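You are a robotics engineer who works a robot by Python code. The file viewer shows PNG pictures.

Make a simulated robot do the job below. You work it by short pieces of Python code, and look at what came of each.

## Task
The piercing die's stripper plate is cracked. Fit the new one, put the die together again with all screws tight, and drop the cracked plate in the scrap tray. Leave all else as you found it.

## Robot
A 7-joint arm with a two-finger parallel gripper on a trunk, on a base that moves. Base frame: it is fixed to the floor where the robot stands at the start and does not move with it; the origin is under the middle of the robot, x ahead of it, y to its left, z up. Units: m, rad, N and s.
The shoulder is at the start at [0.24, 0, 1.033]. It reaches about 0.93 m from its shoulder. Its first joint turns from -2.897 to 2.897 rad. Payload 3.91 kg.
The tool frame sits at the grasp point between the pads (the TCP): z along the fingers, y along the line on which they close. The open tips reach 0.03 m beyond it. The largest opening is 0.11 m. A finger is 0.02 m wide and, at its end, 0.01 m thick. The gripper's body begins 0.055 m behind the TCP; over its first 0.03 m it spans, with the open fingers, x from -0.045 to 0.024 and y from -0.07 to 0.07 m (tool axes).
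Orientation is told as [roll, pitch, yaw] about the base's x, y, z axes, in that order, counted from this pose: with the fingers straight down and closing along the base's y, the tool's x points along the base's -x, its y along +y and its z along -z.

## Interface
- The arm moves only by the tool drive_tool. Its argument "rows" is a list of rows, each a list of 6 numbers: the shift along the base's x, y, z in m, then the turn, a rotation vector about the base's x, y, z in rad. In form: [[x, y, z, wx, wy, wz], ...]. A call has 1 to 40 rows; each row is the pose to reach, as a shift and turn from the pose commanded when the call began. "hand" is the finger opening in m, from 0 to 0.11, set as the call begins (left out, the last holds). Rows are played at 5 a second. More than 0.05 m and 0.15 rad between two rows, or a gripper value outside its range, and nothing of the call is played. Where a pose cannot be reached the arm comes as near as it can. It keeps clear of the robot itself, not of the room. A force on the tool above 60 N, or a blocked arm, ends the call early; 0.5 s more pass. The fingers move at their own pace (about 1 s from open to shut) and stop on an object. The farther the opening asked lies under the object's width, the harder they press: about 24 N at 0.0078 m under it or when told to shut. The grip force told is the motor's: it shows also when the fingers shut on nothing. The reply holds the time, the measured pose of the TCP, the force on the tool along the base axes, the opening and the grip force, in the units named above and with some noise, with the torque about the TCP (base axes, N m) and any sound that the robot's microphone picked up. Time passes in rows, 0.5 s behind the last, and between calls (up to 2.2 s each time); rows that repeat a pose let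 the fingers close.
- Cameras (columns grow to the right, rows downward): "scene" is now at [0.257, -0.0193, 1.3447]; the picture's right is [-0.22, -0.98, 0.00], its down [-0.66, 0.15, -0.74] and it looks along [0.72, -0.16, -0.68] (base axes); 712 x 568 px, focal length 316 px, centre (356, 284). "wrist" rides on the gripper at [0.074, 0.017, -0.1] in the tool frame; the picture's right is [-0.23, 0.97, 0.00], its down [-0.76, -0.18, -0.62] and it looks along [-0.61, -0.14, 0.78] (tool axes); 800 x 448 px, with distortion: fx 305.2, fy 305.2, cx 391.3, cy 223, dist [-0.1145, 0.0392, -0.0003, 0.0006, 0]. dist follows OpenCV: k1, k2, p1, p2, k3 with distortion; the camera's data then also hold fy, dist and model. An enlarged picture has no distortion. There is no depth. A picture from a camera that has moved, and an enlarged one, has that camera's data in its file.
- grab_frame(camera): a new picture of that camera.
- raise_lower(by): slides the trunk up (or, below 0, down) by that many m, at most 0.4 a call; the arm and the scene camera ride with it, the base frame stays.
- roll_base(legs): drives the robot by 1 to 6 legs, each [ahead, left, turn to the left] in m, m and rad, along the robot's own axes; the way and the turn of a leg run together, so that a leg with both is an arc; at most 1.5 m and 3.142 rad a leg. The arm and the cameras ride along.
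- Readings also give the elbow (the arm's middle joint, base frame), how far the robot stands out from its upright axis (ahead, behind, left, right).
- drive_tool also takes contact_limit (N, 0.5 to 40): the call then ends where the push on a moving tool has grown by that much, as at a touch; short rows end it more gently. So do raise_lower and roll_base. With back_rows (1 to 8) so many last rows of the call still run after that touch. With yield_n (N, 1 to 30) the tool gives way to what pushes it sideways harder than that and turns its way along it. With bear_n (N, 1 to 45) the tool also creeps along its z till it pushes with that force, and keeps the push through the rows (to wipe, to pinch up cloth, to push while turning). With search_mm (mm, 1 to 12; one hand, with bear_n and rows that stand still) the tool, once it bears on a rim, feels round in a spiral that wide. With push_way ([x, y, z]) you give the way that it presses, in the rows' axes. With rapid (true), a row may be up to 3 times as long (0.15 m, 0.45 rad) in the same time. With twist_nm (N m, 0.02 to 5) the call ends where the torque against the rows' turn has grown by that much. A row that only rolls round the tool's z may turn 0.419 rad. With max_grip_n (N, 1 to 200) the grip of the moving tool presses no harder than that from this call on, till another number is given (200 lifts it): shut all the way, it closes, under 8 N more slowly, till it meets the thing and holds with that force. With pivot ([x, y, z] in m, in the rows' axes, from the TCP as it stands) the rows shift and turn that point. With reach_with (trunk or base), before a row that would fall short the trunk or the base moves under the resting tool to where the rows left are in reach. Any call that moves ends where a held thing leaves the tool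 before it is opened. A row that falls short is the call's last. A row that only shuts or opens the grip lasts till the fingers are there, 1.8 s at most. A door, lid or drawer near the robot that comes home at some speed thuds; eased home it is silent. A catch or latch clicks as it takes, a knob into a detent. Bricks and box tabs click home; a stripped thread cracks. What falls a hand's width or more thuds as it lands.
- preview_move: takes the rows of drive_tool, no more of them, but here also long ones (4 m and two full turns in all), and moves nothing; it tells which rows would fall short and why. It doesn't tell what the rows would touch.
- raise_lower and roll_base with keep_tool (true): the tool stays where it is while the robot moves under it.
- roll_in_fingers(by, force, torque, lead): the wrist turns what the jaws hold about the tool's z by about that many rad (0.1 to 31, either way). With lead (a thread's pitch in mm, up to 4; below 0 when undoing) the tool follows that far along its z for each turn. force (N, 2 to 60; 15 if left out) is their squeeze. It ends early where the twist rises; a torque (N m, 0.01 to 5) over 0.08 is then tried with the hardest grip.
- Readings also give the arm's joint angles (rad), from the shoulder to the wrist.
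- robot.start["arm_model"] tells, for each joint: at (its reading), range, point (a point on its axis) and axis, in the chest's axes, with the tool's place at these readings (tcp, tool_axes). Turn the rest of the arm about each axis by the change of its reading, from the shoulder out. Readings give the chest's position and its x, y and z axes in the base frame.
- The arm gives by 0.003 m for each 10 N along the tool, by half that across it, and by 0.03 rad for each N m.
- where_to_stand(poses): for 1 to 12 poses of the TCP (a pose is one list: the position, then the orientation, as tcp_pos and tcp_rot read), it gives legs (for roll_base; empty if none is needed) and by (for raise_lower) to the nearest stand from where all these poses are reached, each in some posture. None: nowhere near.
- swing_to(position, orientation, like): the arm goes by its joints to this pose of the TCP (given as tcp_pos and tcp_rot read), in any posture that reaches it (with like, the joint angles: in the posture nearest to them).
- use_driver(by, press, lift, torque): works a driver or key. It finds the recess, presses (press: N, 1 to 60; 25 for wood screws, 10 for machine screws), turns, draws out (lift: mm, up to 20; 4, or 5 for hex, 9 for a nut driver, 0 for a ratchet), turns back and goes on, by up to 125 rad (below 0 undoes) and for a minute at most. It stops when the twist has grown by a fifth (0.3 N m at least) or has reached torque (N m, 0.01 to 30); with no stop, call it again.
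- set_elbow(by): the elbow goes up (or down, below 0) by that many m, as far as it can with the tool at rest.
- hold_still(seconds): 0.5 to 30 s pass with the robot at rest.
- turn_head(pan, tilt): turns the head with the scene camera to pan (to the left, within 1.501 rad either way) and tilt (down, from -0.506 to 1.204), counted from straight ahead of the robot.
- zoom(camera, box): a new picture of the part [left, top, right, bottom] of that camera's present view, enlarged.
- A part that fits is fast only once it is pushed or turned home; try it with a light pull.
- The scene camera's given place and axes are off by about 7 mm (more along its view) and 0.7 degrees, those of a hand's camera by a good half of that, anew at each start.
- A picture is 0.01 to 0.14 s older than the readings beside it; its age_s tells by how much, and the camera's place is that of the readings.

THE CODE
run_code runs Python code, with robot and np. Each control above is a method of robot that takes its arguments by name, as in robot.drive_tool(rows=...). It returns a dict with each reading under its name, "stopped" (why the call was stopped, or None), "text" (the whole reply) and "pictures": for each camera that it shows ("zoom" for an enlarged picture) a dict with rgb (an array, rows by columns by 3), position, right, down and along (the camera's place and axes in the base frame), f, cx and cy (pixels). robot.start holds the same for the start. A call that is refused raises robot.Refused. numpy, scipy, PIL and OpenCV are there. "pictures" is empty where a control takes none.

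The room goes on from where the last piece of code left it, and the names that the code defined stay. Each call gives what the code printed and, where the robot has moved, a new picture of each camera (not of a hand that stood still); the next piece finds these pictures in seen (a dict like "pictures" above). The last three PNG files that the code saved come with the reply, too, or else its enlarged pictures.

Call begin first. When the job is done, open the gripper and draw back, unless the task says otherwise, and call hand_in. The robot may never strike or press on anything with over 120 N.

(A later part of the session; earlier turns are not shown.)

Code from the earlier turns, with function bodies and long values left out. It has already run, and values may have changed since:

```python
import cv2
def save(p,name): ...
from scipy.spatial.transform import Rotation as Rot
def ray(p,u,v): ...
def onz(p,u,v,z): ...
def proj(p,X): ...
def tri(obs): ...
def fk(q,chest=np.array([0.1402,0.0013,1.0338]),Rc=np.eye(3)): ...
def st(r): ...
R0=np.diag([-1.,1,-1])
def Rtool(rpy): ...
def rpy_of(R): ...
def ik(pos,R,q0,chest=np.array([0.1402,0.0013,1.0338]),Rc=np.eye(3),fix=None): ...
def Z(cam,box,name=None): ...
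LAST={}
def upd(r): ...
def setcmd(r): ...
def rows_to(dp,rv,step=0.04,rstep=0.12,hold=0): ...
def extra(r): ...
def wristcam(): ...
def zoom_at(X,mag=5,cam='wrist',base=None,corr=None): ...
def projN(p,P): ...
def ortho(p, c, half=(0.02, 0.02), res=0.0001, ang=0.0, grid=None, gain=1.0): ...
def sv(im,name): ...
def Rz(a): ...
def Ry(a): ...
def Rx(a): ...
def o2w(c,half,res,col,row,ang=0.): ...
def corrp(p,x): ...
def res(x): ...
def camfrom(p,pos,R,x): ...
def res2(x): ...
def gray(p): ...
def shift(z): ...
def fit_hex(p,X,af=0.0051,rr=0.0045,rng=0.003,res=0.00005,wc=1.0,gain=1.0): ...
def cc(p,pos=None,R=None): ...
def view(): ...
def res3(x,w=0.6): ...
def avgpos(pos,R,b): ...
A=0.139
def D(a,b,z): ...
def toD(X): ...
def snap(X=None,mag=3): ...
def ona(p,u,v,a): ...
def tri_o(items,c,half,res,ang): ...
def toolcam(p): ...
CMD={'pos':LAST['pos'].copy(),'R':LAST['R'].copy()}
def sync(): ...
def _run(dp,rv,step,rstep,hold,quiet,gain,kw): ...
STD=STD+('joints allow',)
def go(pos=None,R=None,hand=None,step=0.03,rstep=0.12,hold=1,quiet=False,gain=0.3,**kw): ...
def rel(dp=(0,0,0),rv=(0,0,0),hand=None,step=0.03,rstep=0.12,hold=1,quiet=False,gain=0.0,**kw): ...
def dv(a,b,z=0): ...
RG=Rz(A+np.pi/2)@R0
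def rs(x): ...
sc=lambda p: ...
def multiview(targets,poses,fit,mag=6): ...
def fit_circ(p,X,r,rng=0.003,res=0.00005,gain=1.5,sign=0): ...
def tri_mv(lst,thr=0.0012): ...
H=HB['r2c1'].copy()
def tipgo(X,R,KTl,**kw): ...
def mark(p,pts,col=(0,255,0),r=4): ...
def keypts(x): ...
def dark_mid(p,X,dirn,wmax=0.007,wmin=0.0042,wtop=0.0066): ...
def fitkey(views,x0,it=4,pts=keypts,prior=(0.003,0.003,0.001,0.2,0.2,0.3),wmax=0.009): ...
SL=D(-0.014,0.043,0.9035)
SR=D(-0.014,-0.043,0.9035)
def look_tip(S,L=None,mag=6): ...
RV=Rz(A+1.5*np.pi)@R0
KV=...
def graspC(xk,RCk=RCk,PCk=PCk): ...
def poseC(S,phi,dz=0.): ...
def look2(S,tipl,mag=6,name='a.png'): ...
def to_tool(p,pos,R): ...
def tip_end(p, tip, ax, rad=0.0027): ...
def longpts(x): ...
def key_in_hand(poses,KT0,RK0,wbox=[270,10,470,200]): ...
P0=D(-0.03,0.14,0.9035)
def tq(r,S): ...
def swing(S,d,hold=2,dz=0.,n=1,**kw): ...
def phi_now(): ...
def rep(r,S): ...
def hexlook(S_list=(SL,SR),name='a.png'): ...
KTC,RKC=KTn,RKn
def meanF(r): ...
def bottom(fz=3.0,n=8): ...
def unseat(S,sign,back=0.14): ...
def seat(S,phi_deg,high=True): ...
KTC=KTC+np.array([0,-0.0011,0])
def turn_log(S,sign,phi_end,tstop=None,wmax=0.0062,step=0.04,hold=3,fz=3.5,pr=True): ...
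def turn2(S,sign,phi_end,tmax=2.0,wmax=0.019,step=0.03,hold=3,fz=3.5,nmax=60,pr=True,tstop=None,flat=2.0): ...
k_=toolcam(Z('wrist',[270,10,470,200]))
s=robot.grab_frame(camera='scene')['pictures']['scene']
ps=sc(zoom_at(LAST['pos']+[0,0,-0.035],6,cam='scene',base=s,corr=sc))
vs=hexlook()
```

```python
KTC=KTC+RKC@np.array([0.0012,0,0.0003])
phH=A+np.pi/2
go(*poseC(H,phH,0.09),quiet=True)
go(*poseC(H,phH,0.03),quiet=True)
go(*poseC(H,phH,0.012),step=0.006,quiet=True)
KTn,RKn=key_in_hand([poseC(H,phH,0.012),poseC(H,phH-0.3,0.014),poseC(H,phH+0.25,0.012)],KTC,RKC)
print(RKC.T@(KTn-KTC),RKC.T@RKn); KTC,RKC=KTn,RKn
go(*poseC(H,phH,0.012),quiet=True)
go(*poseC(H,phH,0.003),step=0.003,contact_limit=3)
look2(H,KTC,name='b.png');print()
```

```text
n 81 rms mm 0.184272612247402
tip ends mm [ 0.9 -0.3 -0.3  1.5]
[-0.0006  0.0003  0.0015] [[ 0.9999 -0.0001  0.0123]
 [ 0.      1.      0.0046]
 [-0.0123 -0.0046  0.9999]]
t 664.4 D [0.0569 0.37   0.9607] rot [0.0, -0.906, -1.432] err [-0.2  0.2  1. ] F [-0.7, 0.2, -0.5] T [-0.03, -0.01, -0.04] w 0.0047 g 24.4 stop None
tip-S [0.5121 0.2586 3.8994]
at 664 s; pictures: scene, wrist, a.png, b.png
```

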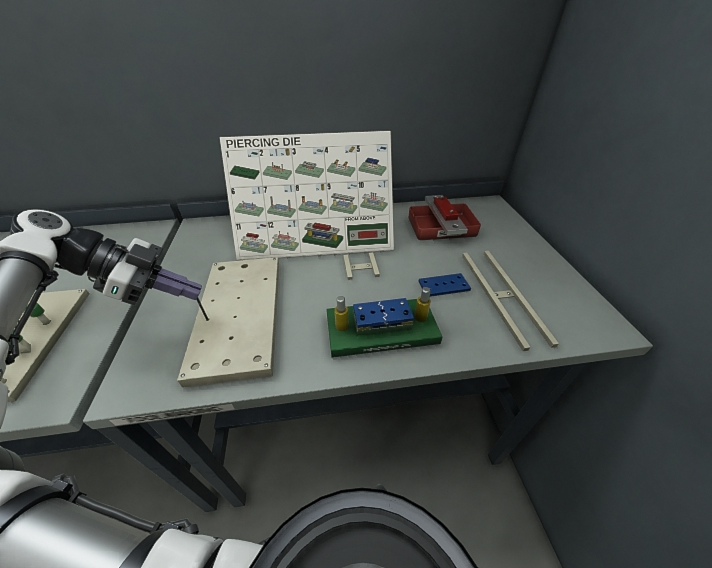

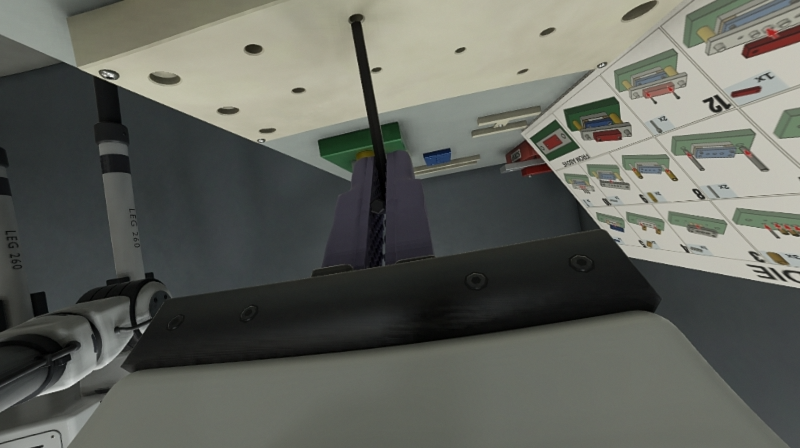

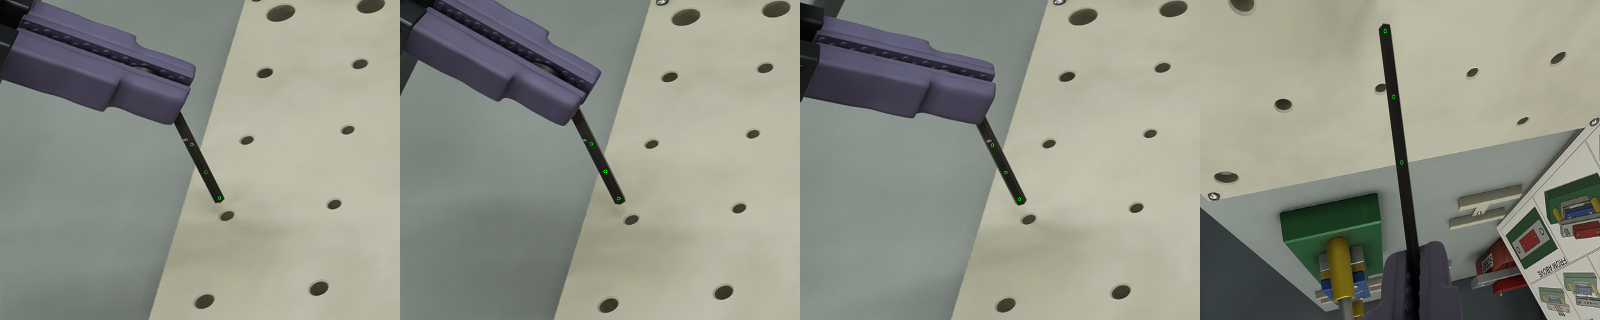

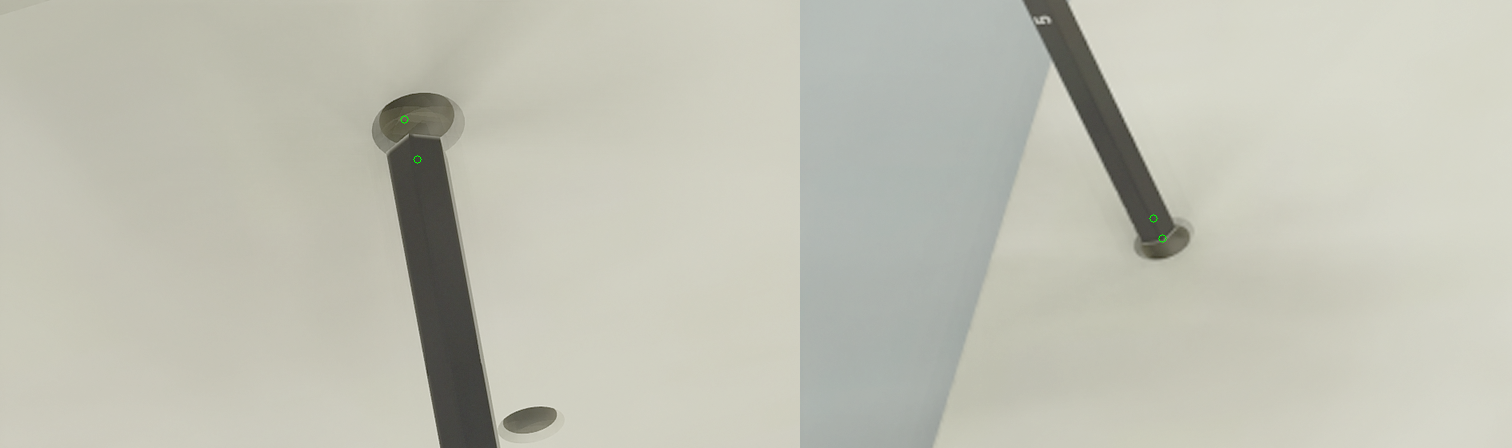

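```python
def stand_release(up=0.06):
    rel(hand=0.025,hold=4,quiet=True)
    rel((0,0,up),step=0.01,quiet=True)
def survey_key(az,poses=None):
    global KV
    KV=[]
    s=robot.grab_frame(camera='scene')['pictures']['scene']
    sd=np.array([np.cos(az),np.sin(az),0])
    for pos,R in poses or [(D(0.06,0.37,1.0),RV),(D(0.06,0.36,1.0),Rz(A+1.25*np.pi)@R0),(D(0.08,0.36,1.0),Rz(A+np.pi)@R0),(D(0.08,0.36,1.0),Rz(A+1.65*np.pi)@R0)]:
        go(pos,R,hand=0.09,quiet=True);upd(robot.hold_still(seconds=0.5)); KV.append(snap(H+0.008*sd+[0,0,0.045],2.6))
    s=robot.grab_frame(camera='scene')['pictures']['scene']
    KV.append(sc(zoom_at(H+[0,0,0.04],8,cam='scene',base=s,corr=sc)))
    x0=np.r_[H[0],H[1],0.8446,Rot.from_matrix(Rz(az)@Ry(0.03)).as_rotvec()]
    xk=fitkey(KV,x0);Rk=Rot.from_rotvec(xk[3:]).as_matrix();print(toD(xk[:3]),Rz(-A)@Rk)
    sv(np.hstack([cv2.resize(mark(p,[a for a,b in keypts(xk)],r=2),(350,220)) for p in KV]),'a.png')
    return xk,Rk
rel(dv(0.0006,0,0),hold=2,quiet=True)
r=rel((0,0,-0.027),step=0.001,contact_limit=3)
if LAST['pos'][2]<0.941:
    stand_release(); xk,Rk=survey_key(phH)
```

```text
t 671.1 D [0.0573 0.37   0.9347] rot [0.0, -0.906, -1.432] err [-0.3  0.1  1.7] F [0.1, -0.9, 0.8] T [-0.06, 0.0, -0.01] w 0.0047 g 23.6 stop stopped in row 27: the force on the tool changed by as much as was asked; the commanded pose now lies on the row's line, as far along as the tool got
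   ! stopped in row 27: the force on the tool changed by as much as was asked; the commanded pose now lies on the row's line, as far along as the tool got
n 70 rms mm 0.32024802140110836
[0.0577 0.3553 0.8439] [[ 0.0045 -1.      0.0002]
 [ 1.      0.0045  0.0023]
 [-0.0023  0.0002  1.    ]]
at 686 s; pictures: scene, wrist, a.png
```

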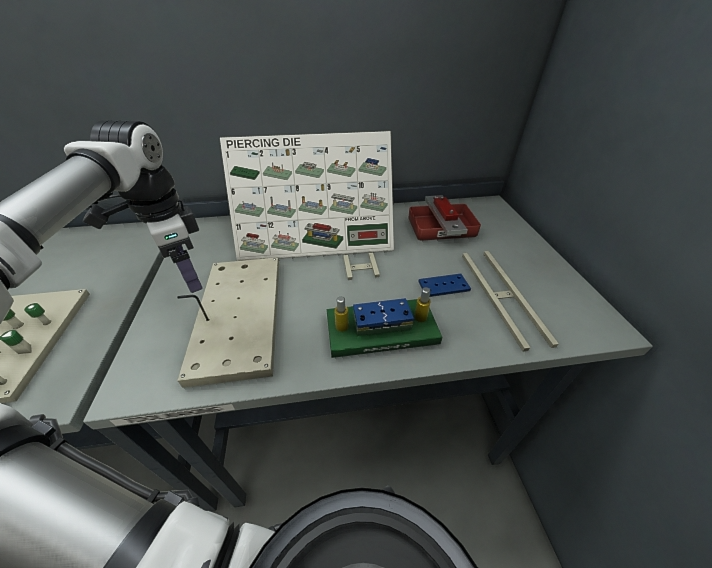

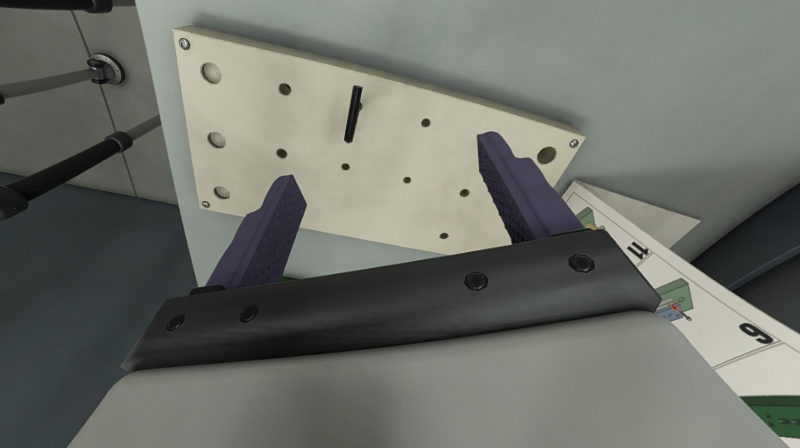

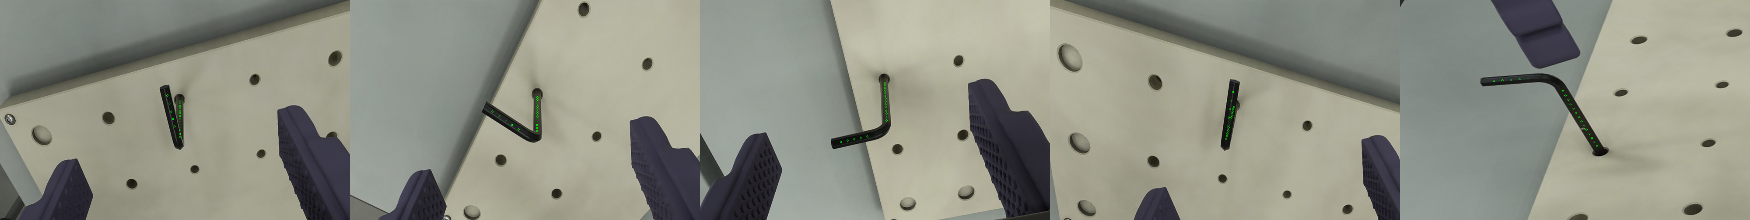

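```python
be=np.radians(35)
RBk=np.array([[np.cos(be),0,np.sin(be)],[0,-1,0],[np.sin(be),0,-np.cos(be)]]).T
PBk=np.array([0,0,0.0907])-0.0273*RBk[:,0]+0.0233*RBk[:,2]
Uk=np.array([[0,0,1.],[0,1,0],[-1,0,0]]).T     # use frame in the key frame
KTB0=RBk.T@(np.array([0.0333,0,0.0907])-PBk);RKB0=RBk.T@Uk
print(np.linalg.det(RBk),np.linalg.det(Uk),PBk,KTB0)
KTCsave=(KTC.copy(),RKC.copy())
def poseB(S,phi,dz=0.):
    R=Rz(phi)@RKB0.T; return S+[0,0,dz]-R@KTB0,R
for ch in (np.array([0.154,0,1.033]),np.array([0.03,0,1.033]),np.array([0.03,-0.12,1.033]),np.array([0.03,-0.12,0.95])):
  print('chest',ch)
  for S,rng in ((SL,(-55,-30,0,25)),(SR,(-25,0,30,60))):
    q=np.array([-1.0,1.9,1.4,2.2,1.9,1.3,1.3])
    for al in rng:
        pos,R=poseB(S,np.radians(al+180)+A,-0.003); q,e=ik(pos,R,q,ch); print(al,q.round(2),round(e,4),fk(q,ch)[2][3].round(2))
r=graspC(xk,RBk,PBk)
s=robot.grab_frame(camera='scene')['pictures']['scene']
ps=sc(zoom_at(H+[0,0,0.05],7,cam='scene',base=s,corr=sc));sv(mark(ps,[a for a,b in keypts(xk)],r=2),'a.png')
```

```text
1.0 1.0 [-0.009  0.     0.056] [ 0.0546  0.     -0.0042]
chest [0.154 0.    1.033]
-55 [-1.44  1.47  1.44  2.37  1.67  0.78  3.  ] 0.0 [0.34 0.35 1.  ]
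-30 [-1.36  1.36  1.4   2.49  2.22  1.12  2.34] 0.0 [0.36 0.34 0.96]
0 [-1.14  1.39  1.41  2.53  2.51  1.66  1.81] 0.0 [0.43 0.31 0.97]
25 [-0.96  1.56  1.47  2.44  2.43  2.01  1.34] 0.0 [0.49 0.27 1.03]
-25 [-1.06  1.89  1.59  2.46  2.39  1.02  1.64] 0.0 [0.45 0.28 1.14]
0 [-0.86  1.93  1.61  2.43  2.32  1.48  1.27] 0.0 [0.5  0.23 1.16]
30 [-0.63  1.93  1.66  2.27  2.09  1.91  0.91] 0.0 [0.55 0.17 1.16]
60 [-0.46  2.06  1.82  2.04  1.66  2.01  0.51] 0.0 [0.56 0.11 1.2 ]
chest [0.03  0.    1.033]
-55 [-1.08  2.16  1.98  1.97  2.86 -0.17  1.48] 0.0129 [0.3  0.25 1.22]
-30 [-1.08  2.16  1.87  2.1   2.35  0.38  1.7 ] 0.0 [0.3  0.25 1.23]
0 [-0.94  2.16  1.85  2.14  2.31  0.95  1.33] 0.0 [0.34 0.23 1.23]
25 [-0.76  2.16  1.9   2.04  2.12  1.34  1.1 ] 0.0 [0.37 0.18 1.22]
-25 [-0.9   1.86  1.67  2.07  2.3   0.84  1.84] 0.0 [0.37 0.25 1.13]
0 [-0.75  1.89  1.69  2.05  2.34  1.28  1.47] 0.0 [0.4  0.21 1.14]
30 [-0.55  1.88  1.73  1.89  2.2   1.72  1.16] 0.0 [0.44 0.15 1.14]
60 [-0.37  1.89  1.81  1.62  1.95  2.01  0.86] 0.0 [0.46 0.09 1.14]
chest [ 0.03  -0.12   1.033]
-55 [-1.22  2.16  2.05  1.83  2.86 -0.44  1.59] 0.0074 [0.26 0.16 1.22]
-30 [-1.29  2.16  1.92  2.01  1.83  0.13  2.37] 0.0001 [0.25 0.16 1.22]
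0 [-1.25  2.01  1.76  2.1   2.33  0.81  1.63] 0.0 [0.27 0.18 1.18]
25 [-1.09  2.04  1.79  2.06  2.27  1.24  1.31] 0.0 [0.31 0.15 1.19]
-25 [-1.18  1.88  1.69  2.07  2.17  0.61  2.08] 0.0 [0.29 0.18 1.14]
0 [-1.06  1.88  1.67  2.1   2.35  1.08  1.62] 0.0 [0.33 0.16 1.14]
30 [-0.86  1.9   1.72  1.99  2.26  1.56  1.26] 0.0 [0.38 0.12 1.14]
60 [-0.68  1.86  1.74  1.77  2.09  1.94  0.98] 0.0 [0.42 0.07 1.13]
chest [ 0.03 -0.12  0.95]
-55 [-1.31  2.16  1.9   1.8   2.86 -0.52  1.53] 0.0441 [0.24 0.17 1.14]
-30 [-1.4   1.97  1.54  1.96  1.47  0.52  2.81] 0.0 [0.22 0.2  1.09]
0 [-1.31  1.97  1.5   2.06  2.08  0.94  1.9 ] 0.0 [0.25 0.19 1.09]
25 [-1.16  2.05  1.57  2.02  2.12  1.32  1.51] 0.0 [0.29 0.16 1.12]
-25 [-1.2   1.84  1.44  2.02  1.9   0.79  2.33] 0.0 [0.29 0.19 1.05]
0 [-1.09  1.91  1.47  2.05  2.15  1.15  1.8 ] 0.0 [0.32 0.16 1.07]
30 [-0.9   1.99  1.56  1.95  2.12  1.59  1.39] 0.0 [0.36 0.11 1.1 ]
60 [-0.7   1.98  1.64  1.72  1.99  1.97  1.09] 0.0 [0.41 0.07 1.09]
t 687.7 D [0.0582 0.3474 0.9705] rot [-0.002, 0.613, -1.438] err [0.4 1.1 0.6] F [0.0, 0.7, -0.1] T [-0.01, 0.0, -0.01] w 0.0216 g 0.0 stop None
t 688.9 D [0.0583 0.3468 0.9394] rot [-0.003, 0.611, -1.435] err [ 0.6  0.5 -0.5] F [-0.1, -0.1, 0.8] T [0.0, 0.0, 0.01] w 0.0216 g 0.0 stop None
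t 690.7 D [0.0562 0.3465 0.9083] rot [-0.002, 0.61, -1.437] err [-1.4 -0.1 -1.6] F [0.4, 0.1, -0.3] T [0.04, -0.04, -0.02] w 0.0216 g 0.2 stop None
t 691.9 D [0.0574 0.345  0.9001] rot [-0.001, 0.609, -1.437] err [-0.  -1.4  0.2] F [0.1, 1.0, 1.0] T [0.0, -0.01, 0.0] w 0.0216 g 0.0 stop None
at 692 s; pictures: scene, wrist, a.png
```

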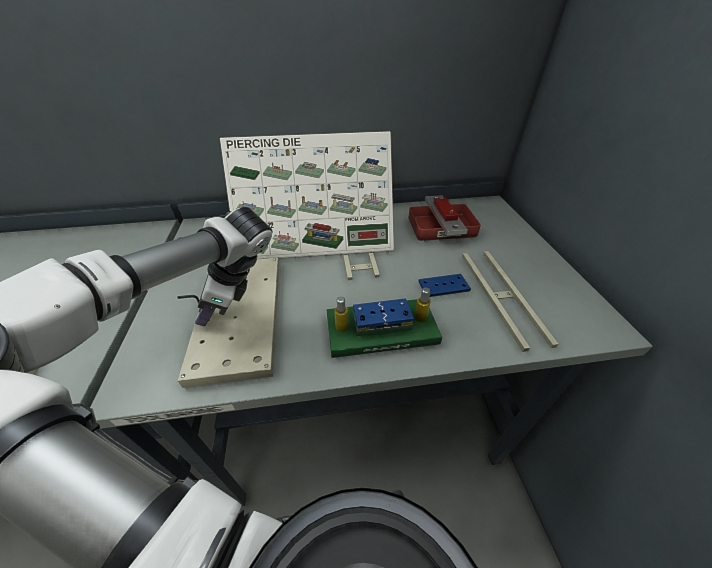

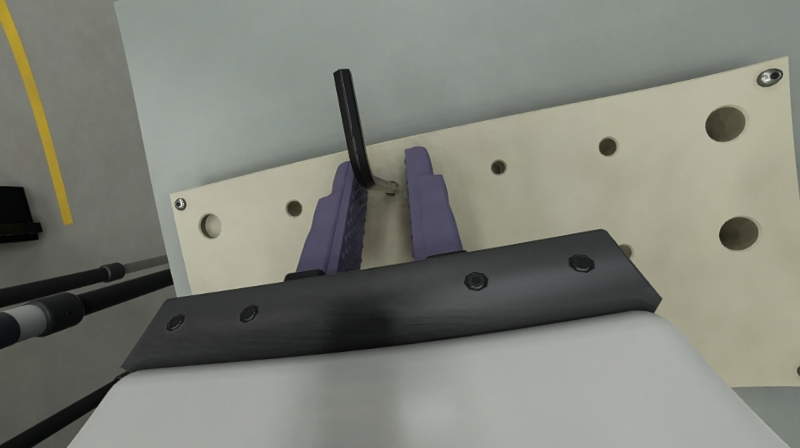

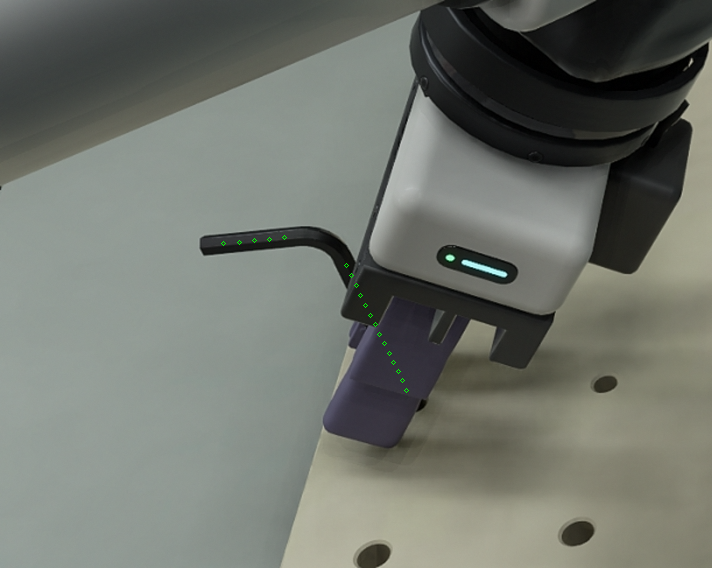

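```python
rel(hand=0.0,hold=5)
BG={'pos':LAST['pos'].copy(),'R':LAST['R'].copy()}
KLB=LAST['R'].T@(xk[:3]-LAST['pos'])   # long tip in the tool frame
KTB=LAST['R'].T@(xk[:3]+Rk@np.array([0.0333,0,0.0907])-LAST['pos']);KTB[1]=0
rel((0,0,0.03),step=0.003,contact_limit=6)
rel((0,0,0.1),quiet=True)
kb0=toolcam(Z('wrist',[290,50,450,210]))
go(D(0.0,0.18,1.05),RV,quiet=True)
go(D(0.0,0.16,1.05),Rz(A+np.pi)@R0,quiet=True)
go(D(0.0,0.15,1.05),RG,quiet=True)
KTC,RKC=KTB.copy(),RKB0.copy()
r=upd(robot.roll_base(legs=[[-0.07,0,0]]));sync();print(r['robot x, y, heading'])
go(*poseC(D(-0.03,0.16,0.9035),np.radians(95),0.08),quiet=True) if False else None
kb1=toolcam(Z('wrist',[290,50,450,210]))
pts=[KTB+RKB0[:,2]*z for z in (0,0.01,0.02)]
sv(np.hstack([mark(k_,pts)[:,200:600] for k_ in (kb0,kb1)]),'a.png')
s=robot.grab_frame(camera='scene')['pictures']['scene']
ps=sc(zoom_at(LAST['pos']+[0,0,-0.02],6,cam='scene',base=s,corr=sc))
sv(mark(ps,[LAST['pos']+LAST['R']@v for v in pts+[KLB]]),'b.png')
```

```text
t 693.9 D [0.0573 0.345  0.9001] rot [-0.001, 0.609, -1.437] err [-0.1 -1.   0.1] F [0.2, -0.4, -0.1] T [-0.03, 0.01, -0.02] w 0.0044 g 24.0 stop None
   ! mean force: [-0.04, 0.18, -0.05]
t 696.3 D [0.0566 0.3472 0.9294] rot [-0.004, 0.609, -1.438] err [-1.1  1.  -0.6] F [0.9, 0.2, -0.5] T [0.0, 0.01, -0.01] w 0.0044 g 23.7 stop None
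[-0.0562, 0.0005, 0.0]
at 707 s; pictures: scene, wrist, a.png, b.png
```

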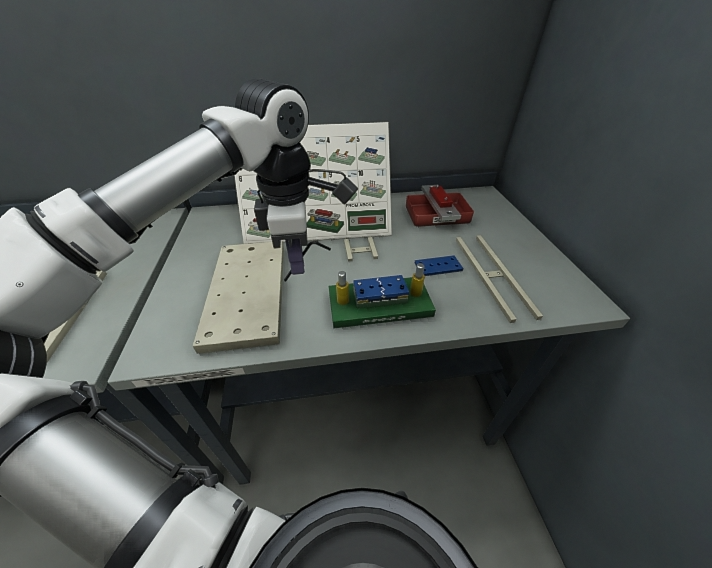

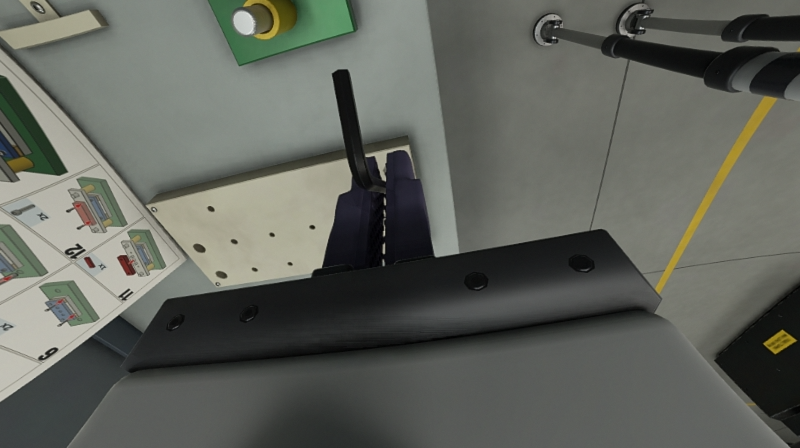

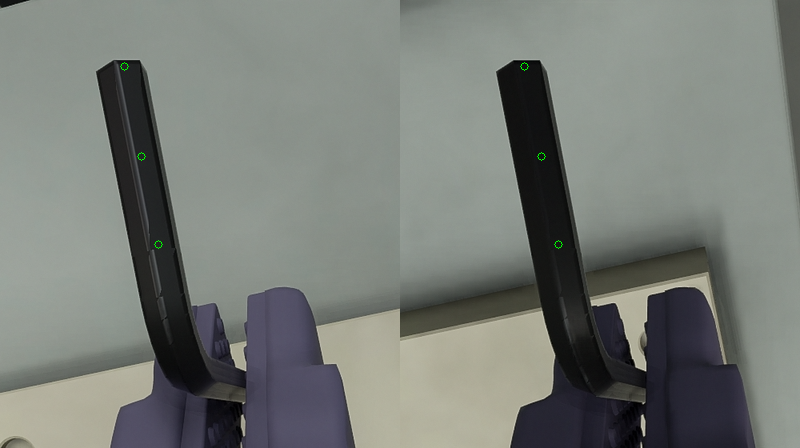

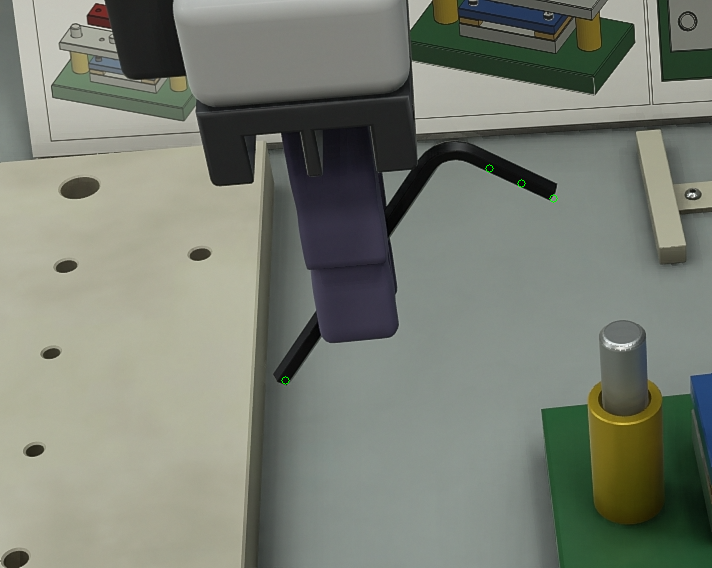

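```python
def bpts(x):
    R=Rot.from_rotvec(x[3:6]).as_matrix()
    P=[(x[:3]+R@np.array([0,0,z]),R[:,2]) for z in np.arange(0.004,0.023,0.003)]
    P+=[(x[:3]+R@np.array([-r_,0,0.0333]),R[:,0]) for r_ in (0.012,0.016,0.02,0.074,0.078,0.082,0.086)]
    return P
V=[]
for pos,R in [(D(-0.04,0.17,1.03),RG),(D(-0.04,0.17,1.03),Rx(0.5)@RG),(D(-0.04,0.16,1.03),Rx(0.9)@RG)]:
    go(pos,R,quiet=True);upd(robot.hold_still(seconds=0.5))
    s=robot.grab_frame(camera='scene')['pictures']['scene'];tw=LAST['pos']+LAST['R']@np.array([0.015,0,0.015])
    ps=sc(zoom_at(tw,7,cam='scene',base=s,corr=sc));V.append(to_tool(ps,avgpos(LAST['pos'],LAST['R'],wristcam()),LAST['R']))
w=toolcam(Z('wrist',[290,50,450,210]))
xb=fitkey(V+[w,w],np.r_[KTB,Rot.from_matrix(RKB0).as_rotvec()],pts=bpts,prior=(0.002,0.001,0.002,0.03,0.03,0.03),wmax=0.007)
Rb=Rot.from_rotvec(xb[3:]).as_matrix();print(RKB0.T@(xb[:3]-KTB),RKB0.T@Rb,[round(tip_end(p,xb[:3],Rb[:,2])*1000,1) for p in V+[w]])
sv(np.hstack([cv2.resize(mark(p,[a for a,b in bpts(xb)]+[xb[:3]],r=3),(450,360)) for p in V+[w]]),'a.png')
```

```text
n 43 rms mm 0.44468285237381167
[0.0015 0.     0.0003] [[ 1.      0.0068 -0.0018]
 [-0.0068  1.      0.0034]
 [ 0.0019 -0.0034  1.    ]] [np.float64(0.7), np.float64(0.7), np.float64(1.9), np.float64(1.1)]
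at 713 s; pictures: scene, wrist, a.png
```

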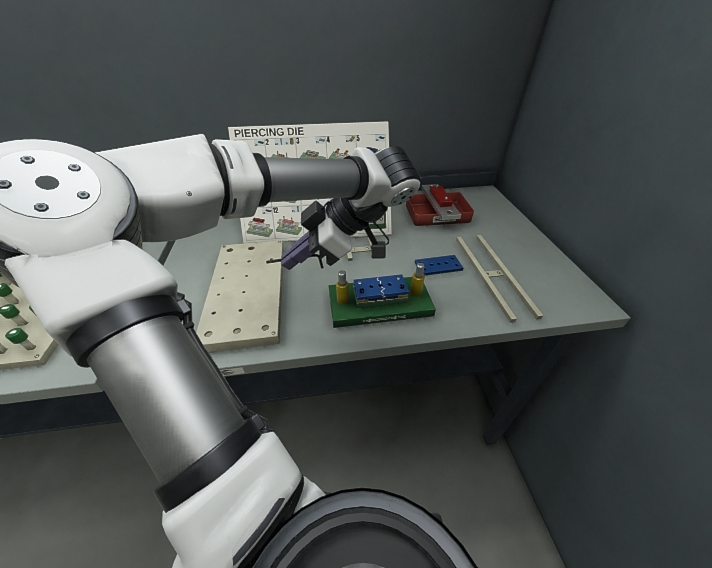

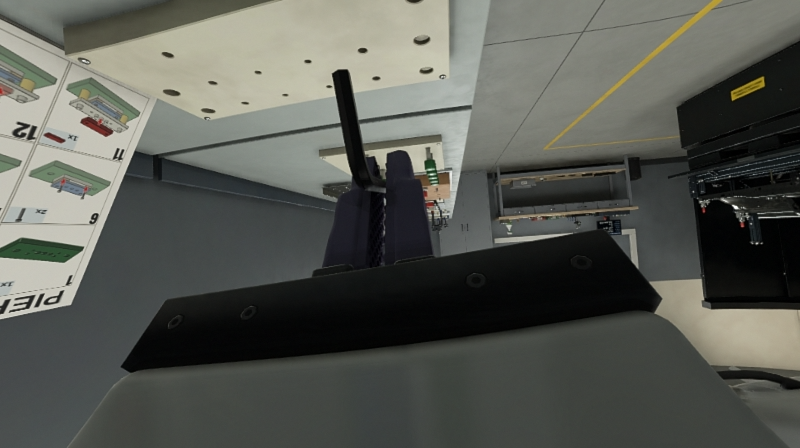

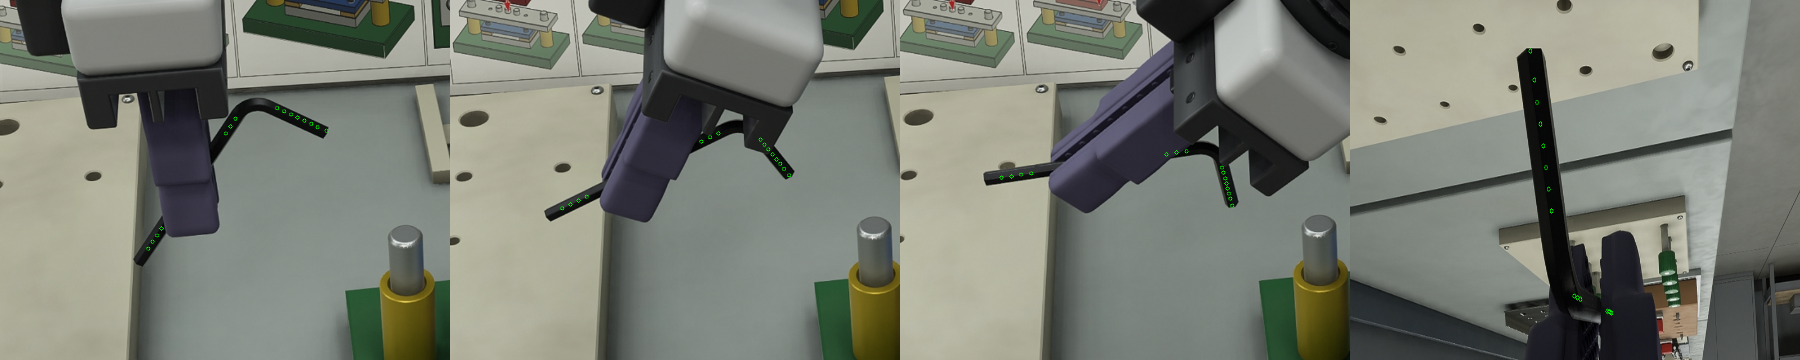

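```python
KTC=KTB+RKB0@np.array([0.0012,0,0.0013]);RKC=RKB0.copy()
go(*poseC(D(-0.04,0.08,0.9035),np.radians(230),0.09),quiet=True)
go(*poseC(SR,np.radians(203),0.07))
go(*poseC(SR,np.radians(203),0.025),step=0.005,contact_limit=4)
p=snap(SR,6);Xw,yaw,s_,vis=fit_hex(p,SR,gain=2.0);print(toD(Xw),np.degrees(yaw))
go(*poseC(SR,np.radians(203),0.004),step=0.003,contact_limit=3)
look2(SR,KTC,mag=5);print(LAST['q'])
```

```text
t 716.3 D [ 0.0198 -0.0334  1.0155] rot [0.005, -0.939, 0.403] err [-0.7  0.2 -0.4] F [-0.2, -0.1, -0.8] T [0.02, 0.01, 0.02] w 0.0044 g 24.4 stop None
t 718.8 D [ 0.021  -0.0336  0.9706] rot [0.001, -0.943, 0.401] err [ 0.5  0.2 -0.3] F [-0.8, 0.1, 0.3] T [0.03, -0.03, -0.01] w 0.0044 g 24.0 stop None
[-0.0139 -0.0431  0.9035] 10.99999999999999
t 720.7 D [ 0.022  -0.033   0.9507] rot [-0.002, -0.951, 0.404] err [1.4 0.9 0.8] F [-0.4, 1.3, 0.5] T [0.0, 0.03, 0.02] w 0.0044 g 24.0 stop None
tip-S [1.4775 0.7537 5.041 ]
[-0.707  1.881  1.651  2.142  2.264  1.618  1.248]
at 721 s; pictures: scene, wrist, a.png
```

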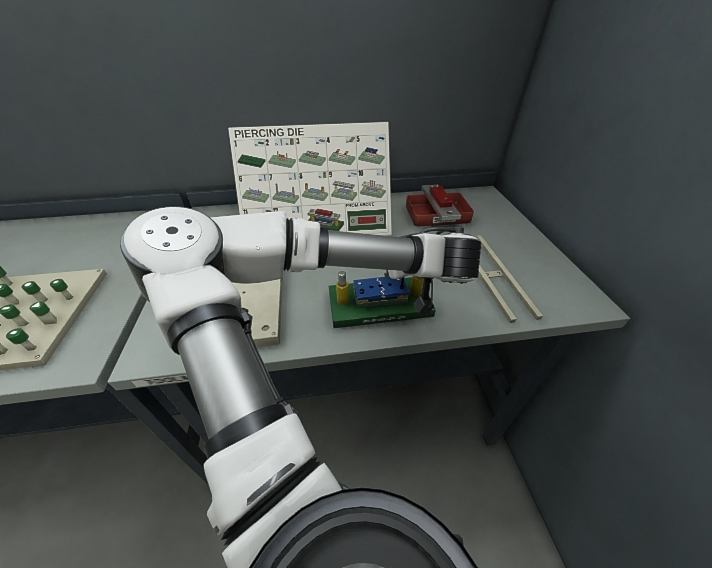

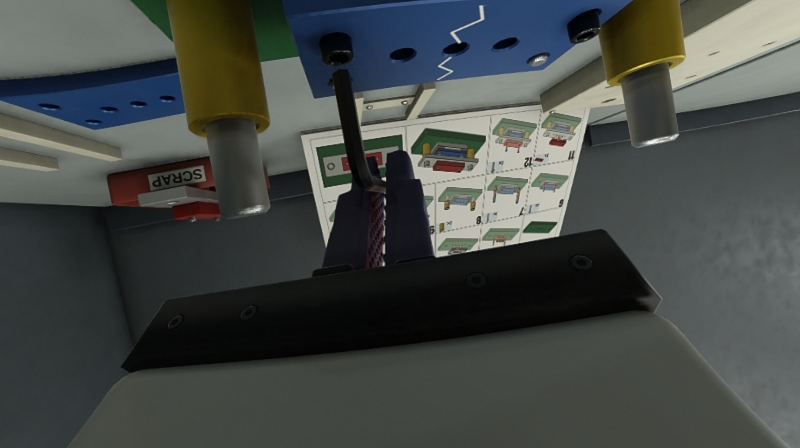

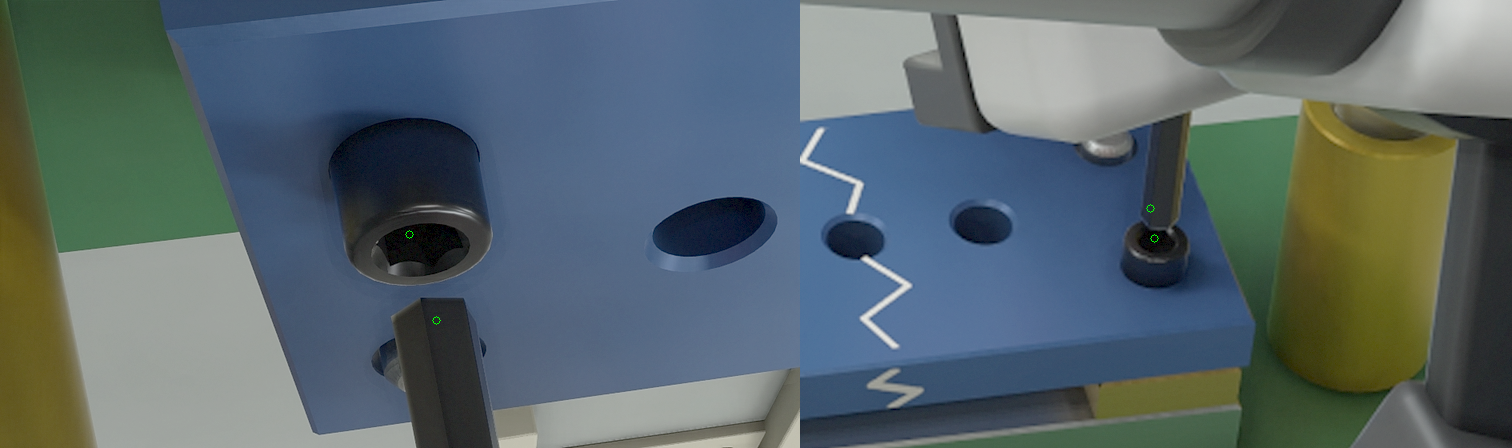

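```python
def offs(p,ps,S,wS,wT,sS,sT):
    # pixel picks in the joined look2 picture
    f=lambda uv:np.array([uv[0]-800,uv[1]+60],float)
    ow=proj(p,S)-np.array(wS);os_=proj(ps,S)-f(sS)
    X,e=tri([(p,*(np.array(wT)+ow)),(ps,*(f(sT)+os_))]);print('tip-S (die) mm',((toD(X)-toD(S))*1000).round(2),e);return X-S
p,ps=look2(SR,KTC,mag=5)
d=offs(p,ps,SR,(419,246),(430,315),(1156,241),(1159,222))
rel((-d[0],-d[1],-d[2]+0.0015),hold=2,step=0.002)
p,ps=look2(SR,KTC,mag=5)
```

```text
tip-S [1.4775 0.7537 5.041 ]
tip-S (die) mm [-0.59 -0.01  4.63] [0.0002, 0.0002]
t 721.6 D [ 0.0213 -0.0335  0.9459] rot [-0.002, -0.951, 0.404] err [-0.2 -0.  -1.1] F [0.1, -0.2, 0.4] T [0.02, -0.02, -0.02] w 0.0044 g 24.2 stop None
   ! mean force: [0.05, -0.49, -0.61]
tip-S [1.1246 0.2881 0.826 ]
at 722 s; pictures: scene, wrist, a.png
```

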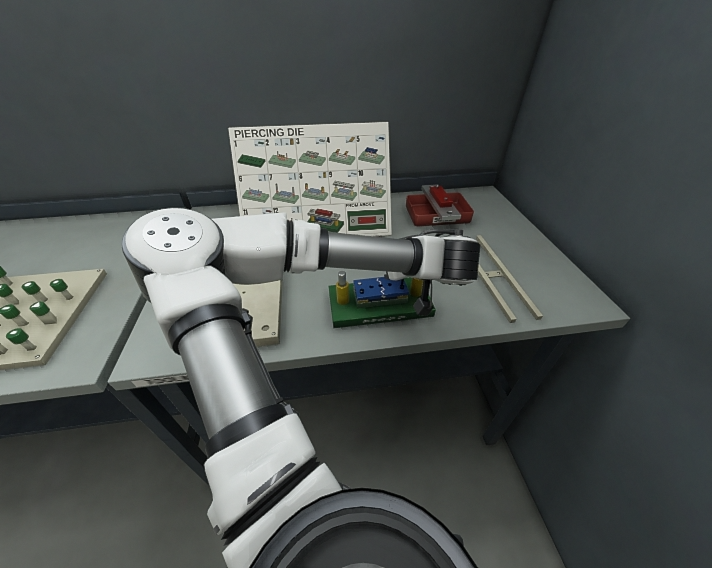

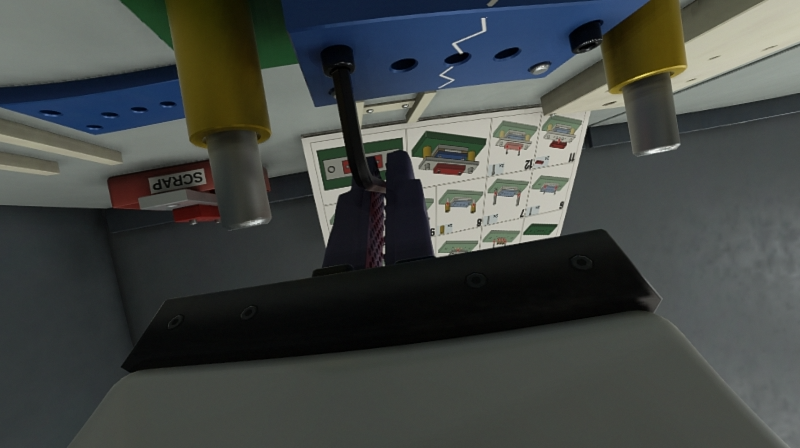

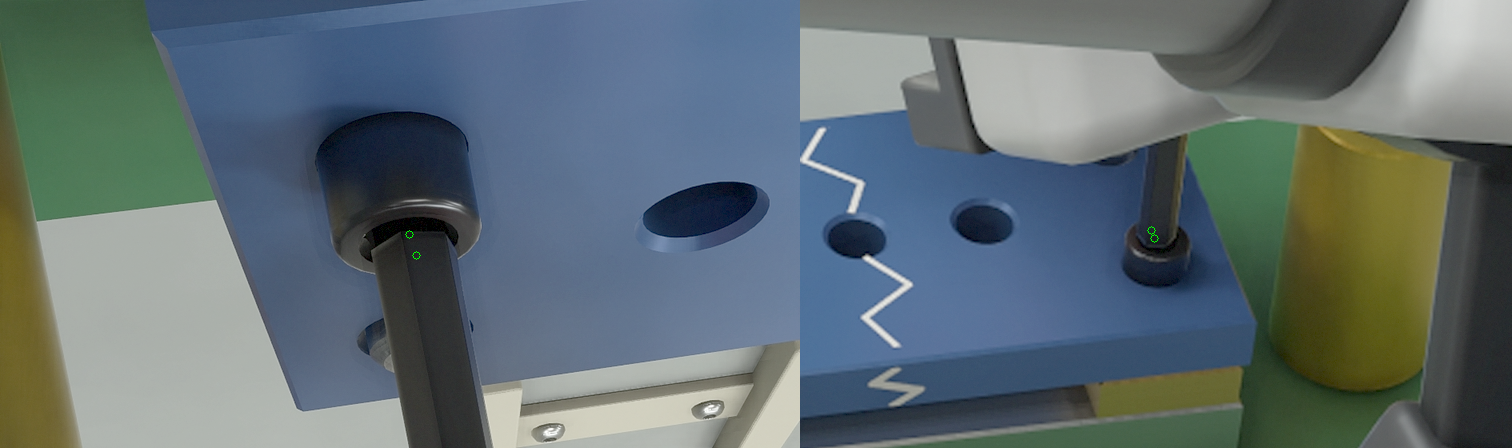

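```python
KTC=KTC+LAST['R'].T@dv(-0.0016,-0.0005,-0.0002)
r=rel((0,0,-0.006),step=0.0006,contact_limit=4)
bottom();rep(LAST['r'],SR)
def turnB(S,sign,phi_end,tmax=2.0,Fmax=20,step=0.03,hold=3,fz=3.5,nmax=60,pr=True,tstop=None,w0=0.0045):
    log=[];off=0.
    for i in range(nmax):
        r=LAST['r'];F=meanF(r); dz=float(np.clip((F[2]-fz)*0.00008,-0.0003,0.0003))
        er=-(CMD['R']@RKC[:,0]);er[2]=0;er/=np.linalg.norm(er);t=sign*np.array([-er[1],er[0],0])
        Ft=-F@t;Fr=F@er;pry=r['width']-w0
        d=sign*step;dt=0.
        if pry>0.0008 and Ft<Fmax: dt=0.0005; d=sign*step*0.3 if pry>0.0015 else d*0.6
        elif pry>0.002: d=0
        elif pry<0.0004 and abs(Ft)>3 and abs(tq(r,S))<0.7: dt=-np.sign(Ft)*0.0003
        off+=dt
        arm=CMD['R']@KTC-t*(off-dt)
        dp=arm-Rz(d)@arm+t*dt+er*float(np.clip(Fr*0.00008,-0.0003,0.0003))*(abs(Fr)>2)+[0,0,dz];row=np.r_[dp,0,0,d].tolist()
        r=upd(robot.drive_tool(rows=[row]*(hold+1)))
        if r['stopped']: sync()
        else: CMD['pos']=CMD['pos']+dp;CMD['R']=Rz(d)@CMD['R']
        F=meanF(r)
        log.append((r['time_s'],round(float(phi_now()%360),1),round(float(tq(r,S)),2),r['width'],'Ft %.1f Fr %.1f Fz %.1f off %.1f'%(-F@t,F@er,F[2],off*1000)))
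        if r['width']>w0+0.004 or r['stopped'] or abs(tq(r,S))>tmax or np.hypot(*r['contact_force'][:2])>Fmax+6 or off>0.008: print('limit',r['stopped'],r['width'],r['contact_force']);break
        if sign*(phi_now()%360-phi_end)>0 or abs(LAST['q'][6])>2.9: break
        if tstop and tstop(log): break
    for l in log: print(l)
    return log,off
lg,off=turnB(SR,1,240,nmax=18,tmax=1.6,Fmax=12)
look2(SR,KTC,mag=4);print()
```

```text
t 724.6 D [ 0.022  -0.0344  0.943 ] rot [-0.004, -0.949, 0.406] err [ 0.6 -0.8  2. ] F [0.5, -1.1, 2.1] T [-0.03, -0.03, 0.05] w 0.0044 g 24.0 stop stopped in row 12: the force on the tool changed by as much as was asked; the commanded pose now lies on the row's line, as far along as the tool got
   ! stopped in row 12: the force on the tool changed by as much as was asked; the commanded pose now lies on the row's line, as far along as the tool got
bottom 2 [ 1.08 -0.25  5.47] [ 0.7153 -0.08    0.9428]
phi -156.9 Tz -0.01 F [0.7, 0.2, 5.0] T [-0.05, 0.12, -0.01] w 0.0044 tip [-0.6 -1.4 -2.8] 
limit None 0.0065 [11.0, -12.5, 2.1]
(728.1, 204.4, 0.03, 0.0044, 'Ft -0.9 Fr 1.2 Fz 5.2 off 0.0')
(729.0, 206.3, -0.0, 0.0044, 'Ft -0.6 Fr 2.2 Fz 5.4 off 0.0')
(729.9, 208.3, -0.07, 0.0044, 'Ft -0.6 Fr 1.4 Fz 5.0 off 0.0')
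(730.8, 209.3, -0.22, 0.0044, 'Ft 1.2 Fr 0.8 Fz 2.5 off 0.0')
(731.7, 210.6, -0.57, 0.0043, 'Ft 4.5 Fr 2.6 Fz 2.4 off 0.0')
(732.6, 211.9, -1.0, 0.0048, 'Ft 4.5 Fr 1.2 Fz 5.4 off -0.3')
(733.5, 213.2, -1.19, 0.0056, 'Ft 9.5 Fr 1.0 Fz 2.6 off -0.3')
(734.4, 214.3, -1.3, 0.0061, 'Ft 10.3 Fr 0.6 Fz 4.2 off 0.2')
(735.3, 214.7, -1.44, 0.0061, 'Ft 13.7 Fr 2.4 Fz 4.8 off 0.7')
(736.2, 216.0, -1.65, 0.0065, 'Ft 16.7 Fr 2.1 Fz 3.0 off 0.7')
tip-S [ 0.3105 -4.2213 -2.9292]
at 736 s; pictures: scene, wrist, a.png
```

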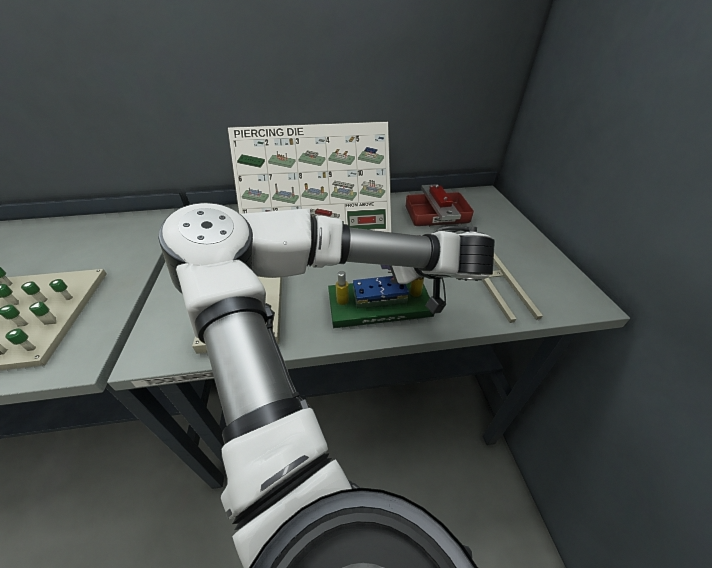

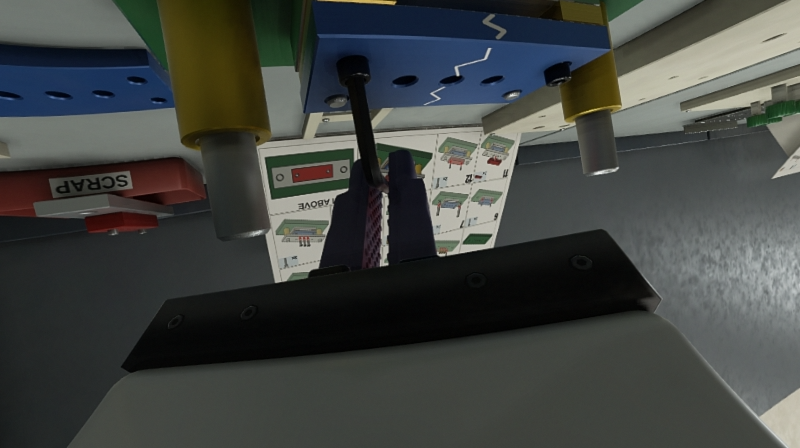

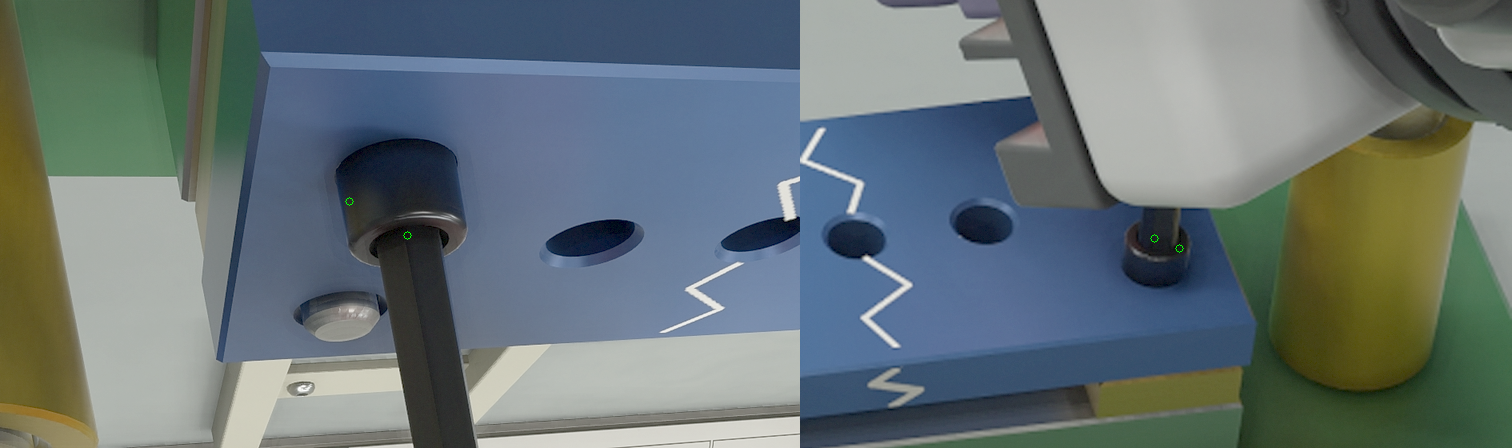

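```python
def stepB(S,sign,d,dt=0.,hold=3,fz=3.5):
    F=meanF(LAST['r']); dz=float(np.clip((F[2]-fz)*0.00008,-0.0003,0.0003))
    er=-(CMD['R']@RKC[:,0]);er[2]=0;er/=np.linalg.norm(er);t=sign*np.array([-er[1],er[0],0]);Fr=F@er
    arm=S-CMD['pos'];arm[2]=0;d=sign*d
    dp=arm-Rz(d)@arm+t*dt+er*float(np.clip(Fr*0.00008,-0.0003,0.0003))*(abs(Fr)>2)+[0,0,dz];row=np.r_[dp,0,0,d].tolist()
    r=upd(robot.drive_tool(rows=[row]*(hold+1)))
    if r['stopped']: sync()
    else: CMD['pos']=CMD['pos']+dp;CMD['R']=Rz(d)@CMD['R']
    F=meanF(r)
    print(r['time_s'],'phi %.1f Tz %.2f w %.4f Ft %.1f Fr %.1f Fz %.1f'%(phi_now()%360,tq(r,S),r['width'],-F@t,F@er,F[2]),r['stopped'] or '',[l for l in r['text'].split('\n') if not l.startswith(STD+('mean force',))] or '')
    return r,tq(r,S),-F@t
ref=Z('scene',[325,270,440,335])
for i in range(12):
    w=LAST['r']['width']
    r,T,Ft=stepB(SR,1,0.015 if w<0.0062 else 0.005,0.0 if w<0.0058 else 0.0004)
    if abs(T)>2.5 or Ft>32 or r['width']>0.009 or r['stopped']: break
look2(SR,KTC,mag=4)
now=Z('scene',[325,270,440,335]);sv(np.hstack([np.asarray(x['rgb']).astype(np.uint8) for x in (ref,now)]),'b.png')
```

```text
737.1 phi 216.3 Tz -1.60 w 0.0065 Ft 17.3 Fr 1.5 Fz 2.8  
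738.0 phi 216.6 Tz -1.63 w 0.0065 Ft 16.5 Fr 0.3 Fz 2.5  
738.9 phi 217.0 Tz -1.66 w 0.0062 Ft 18.0 Fr 2.3 Fz 3.1  
739.8 phi 217.3 Tz -1.66 w 0.0061 Ft 18.8 Fr 2.1 Fz 2.8  
740.7 phi 219.5 Tz -0.72 w 0.0043 Ft 11.6 Fr 0.3 Fz 4.2  
741.6 phi 220.4 Tz -0.52 w 0.0044 Ft 8.8 Fr 0.7 Fz 4.6  
742.5 phi 221.4 Tz -0.45 w 0.0044 Ft 9.1 Fr 0.4 Fz 5.9  
743.4 phi 222.5 Tz -0.43 w 0.0044 Ft 7.8 Fr 0.7 Fz 3.9  
744.5 phi 223.4 Tz -0.39 w 0.0044 Ft 8.9 Fr 0.3 Fz 2.7  
745.3 phi 223.9 Tz -0.34 w 0.0044 Ft 8.9 Fr 0.2 Fz 3.0  
746.2 phi 225.1 Tz -0.47 w 0.0044 Ft 8.9 Fr -0.9 Fz 2.7  
747.2 phi 226.0 Tz -0.44 w 0.0044 Ft 7.7 Fr -1.2 Fz 3.2  
tip-S [ 0.1593 -0.9053 -3.638 ]
at 747 s; pictures: scene, wrist, a.png, b.png
```

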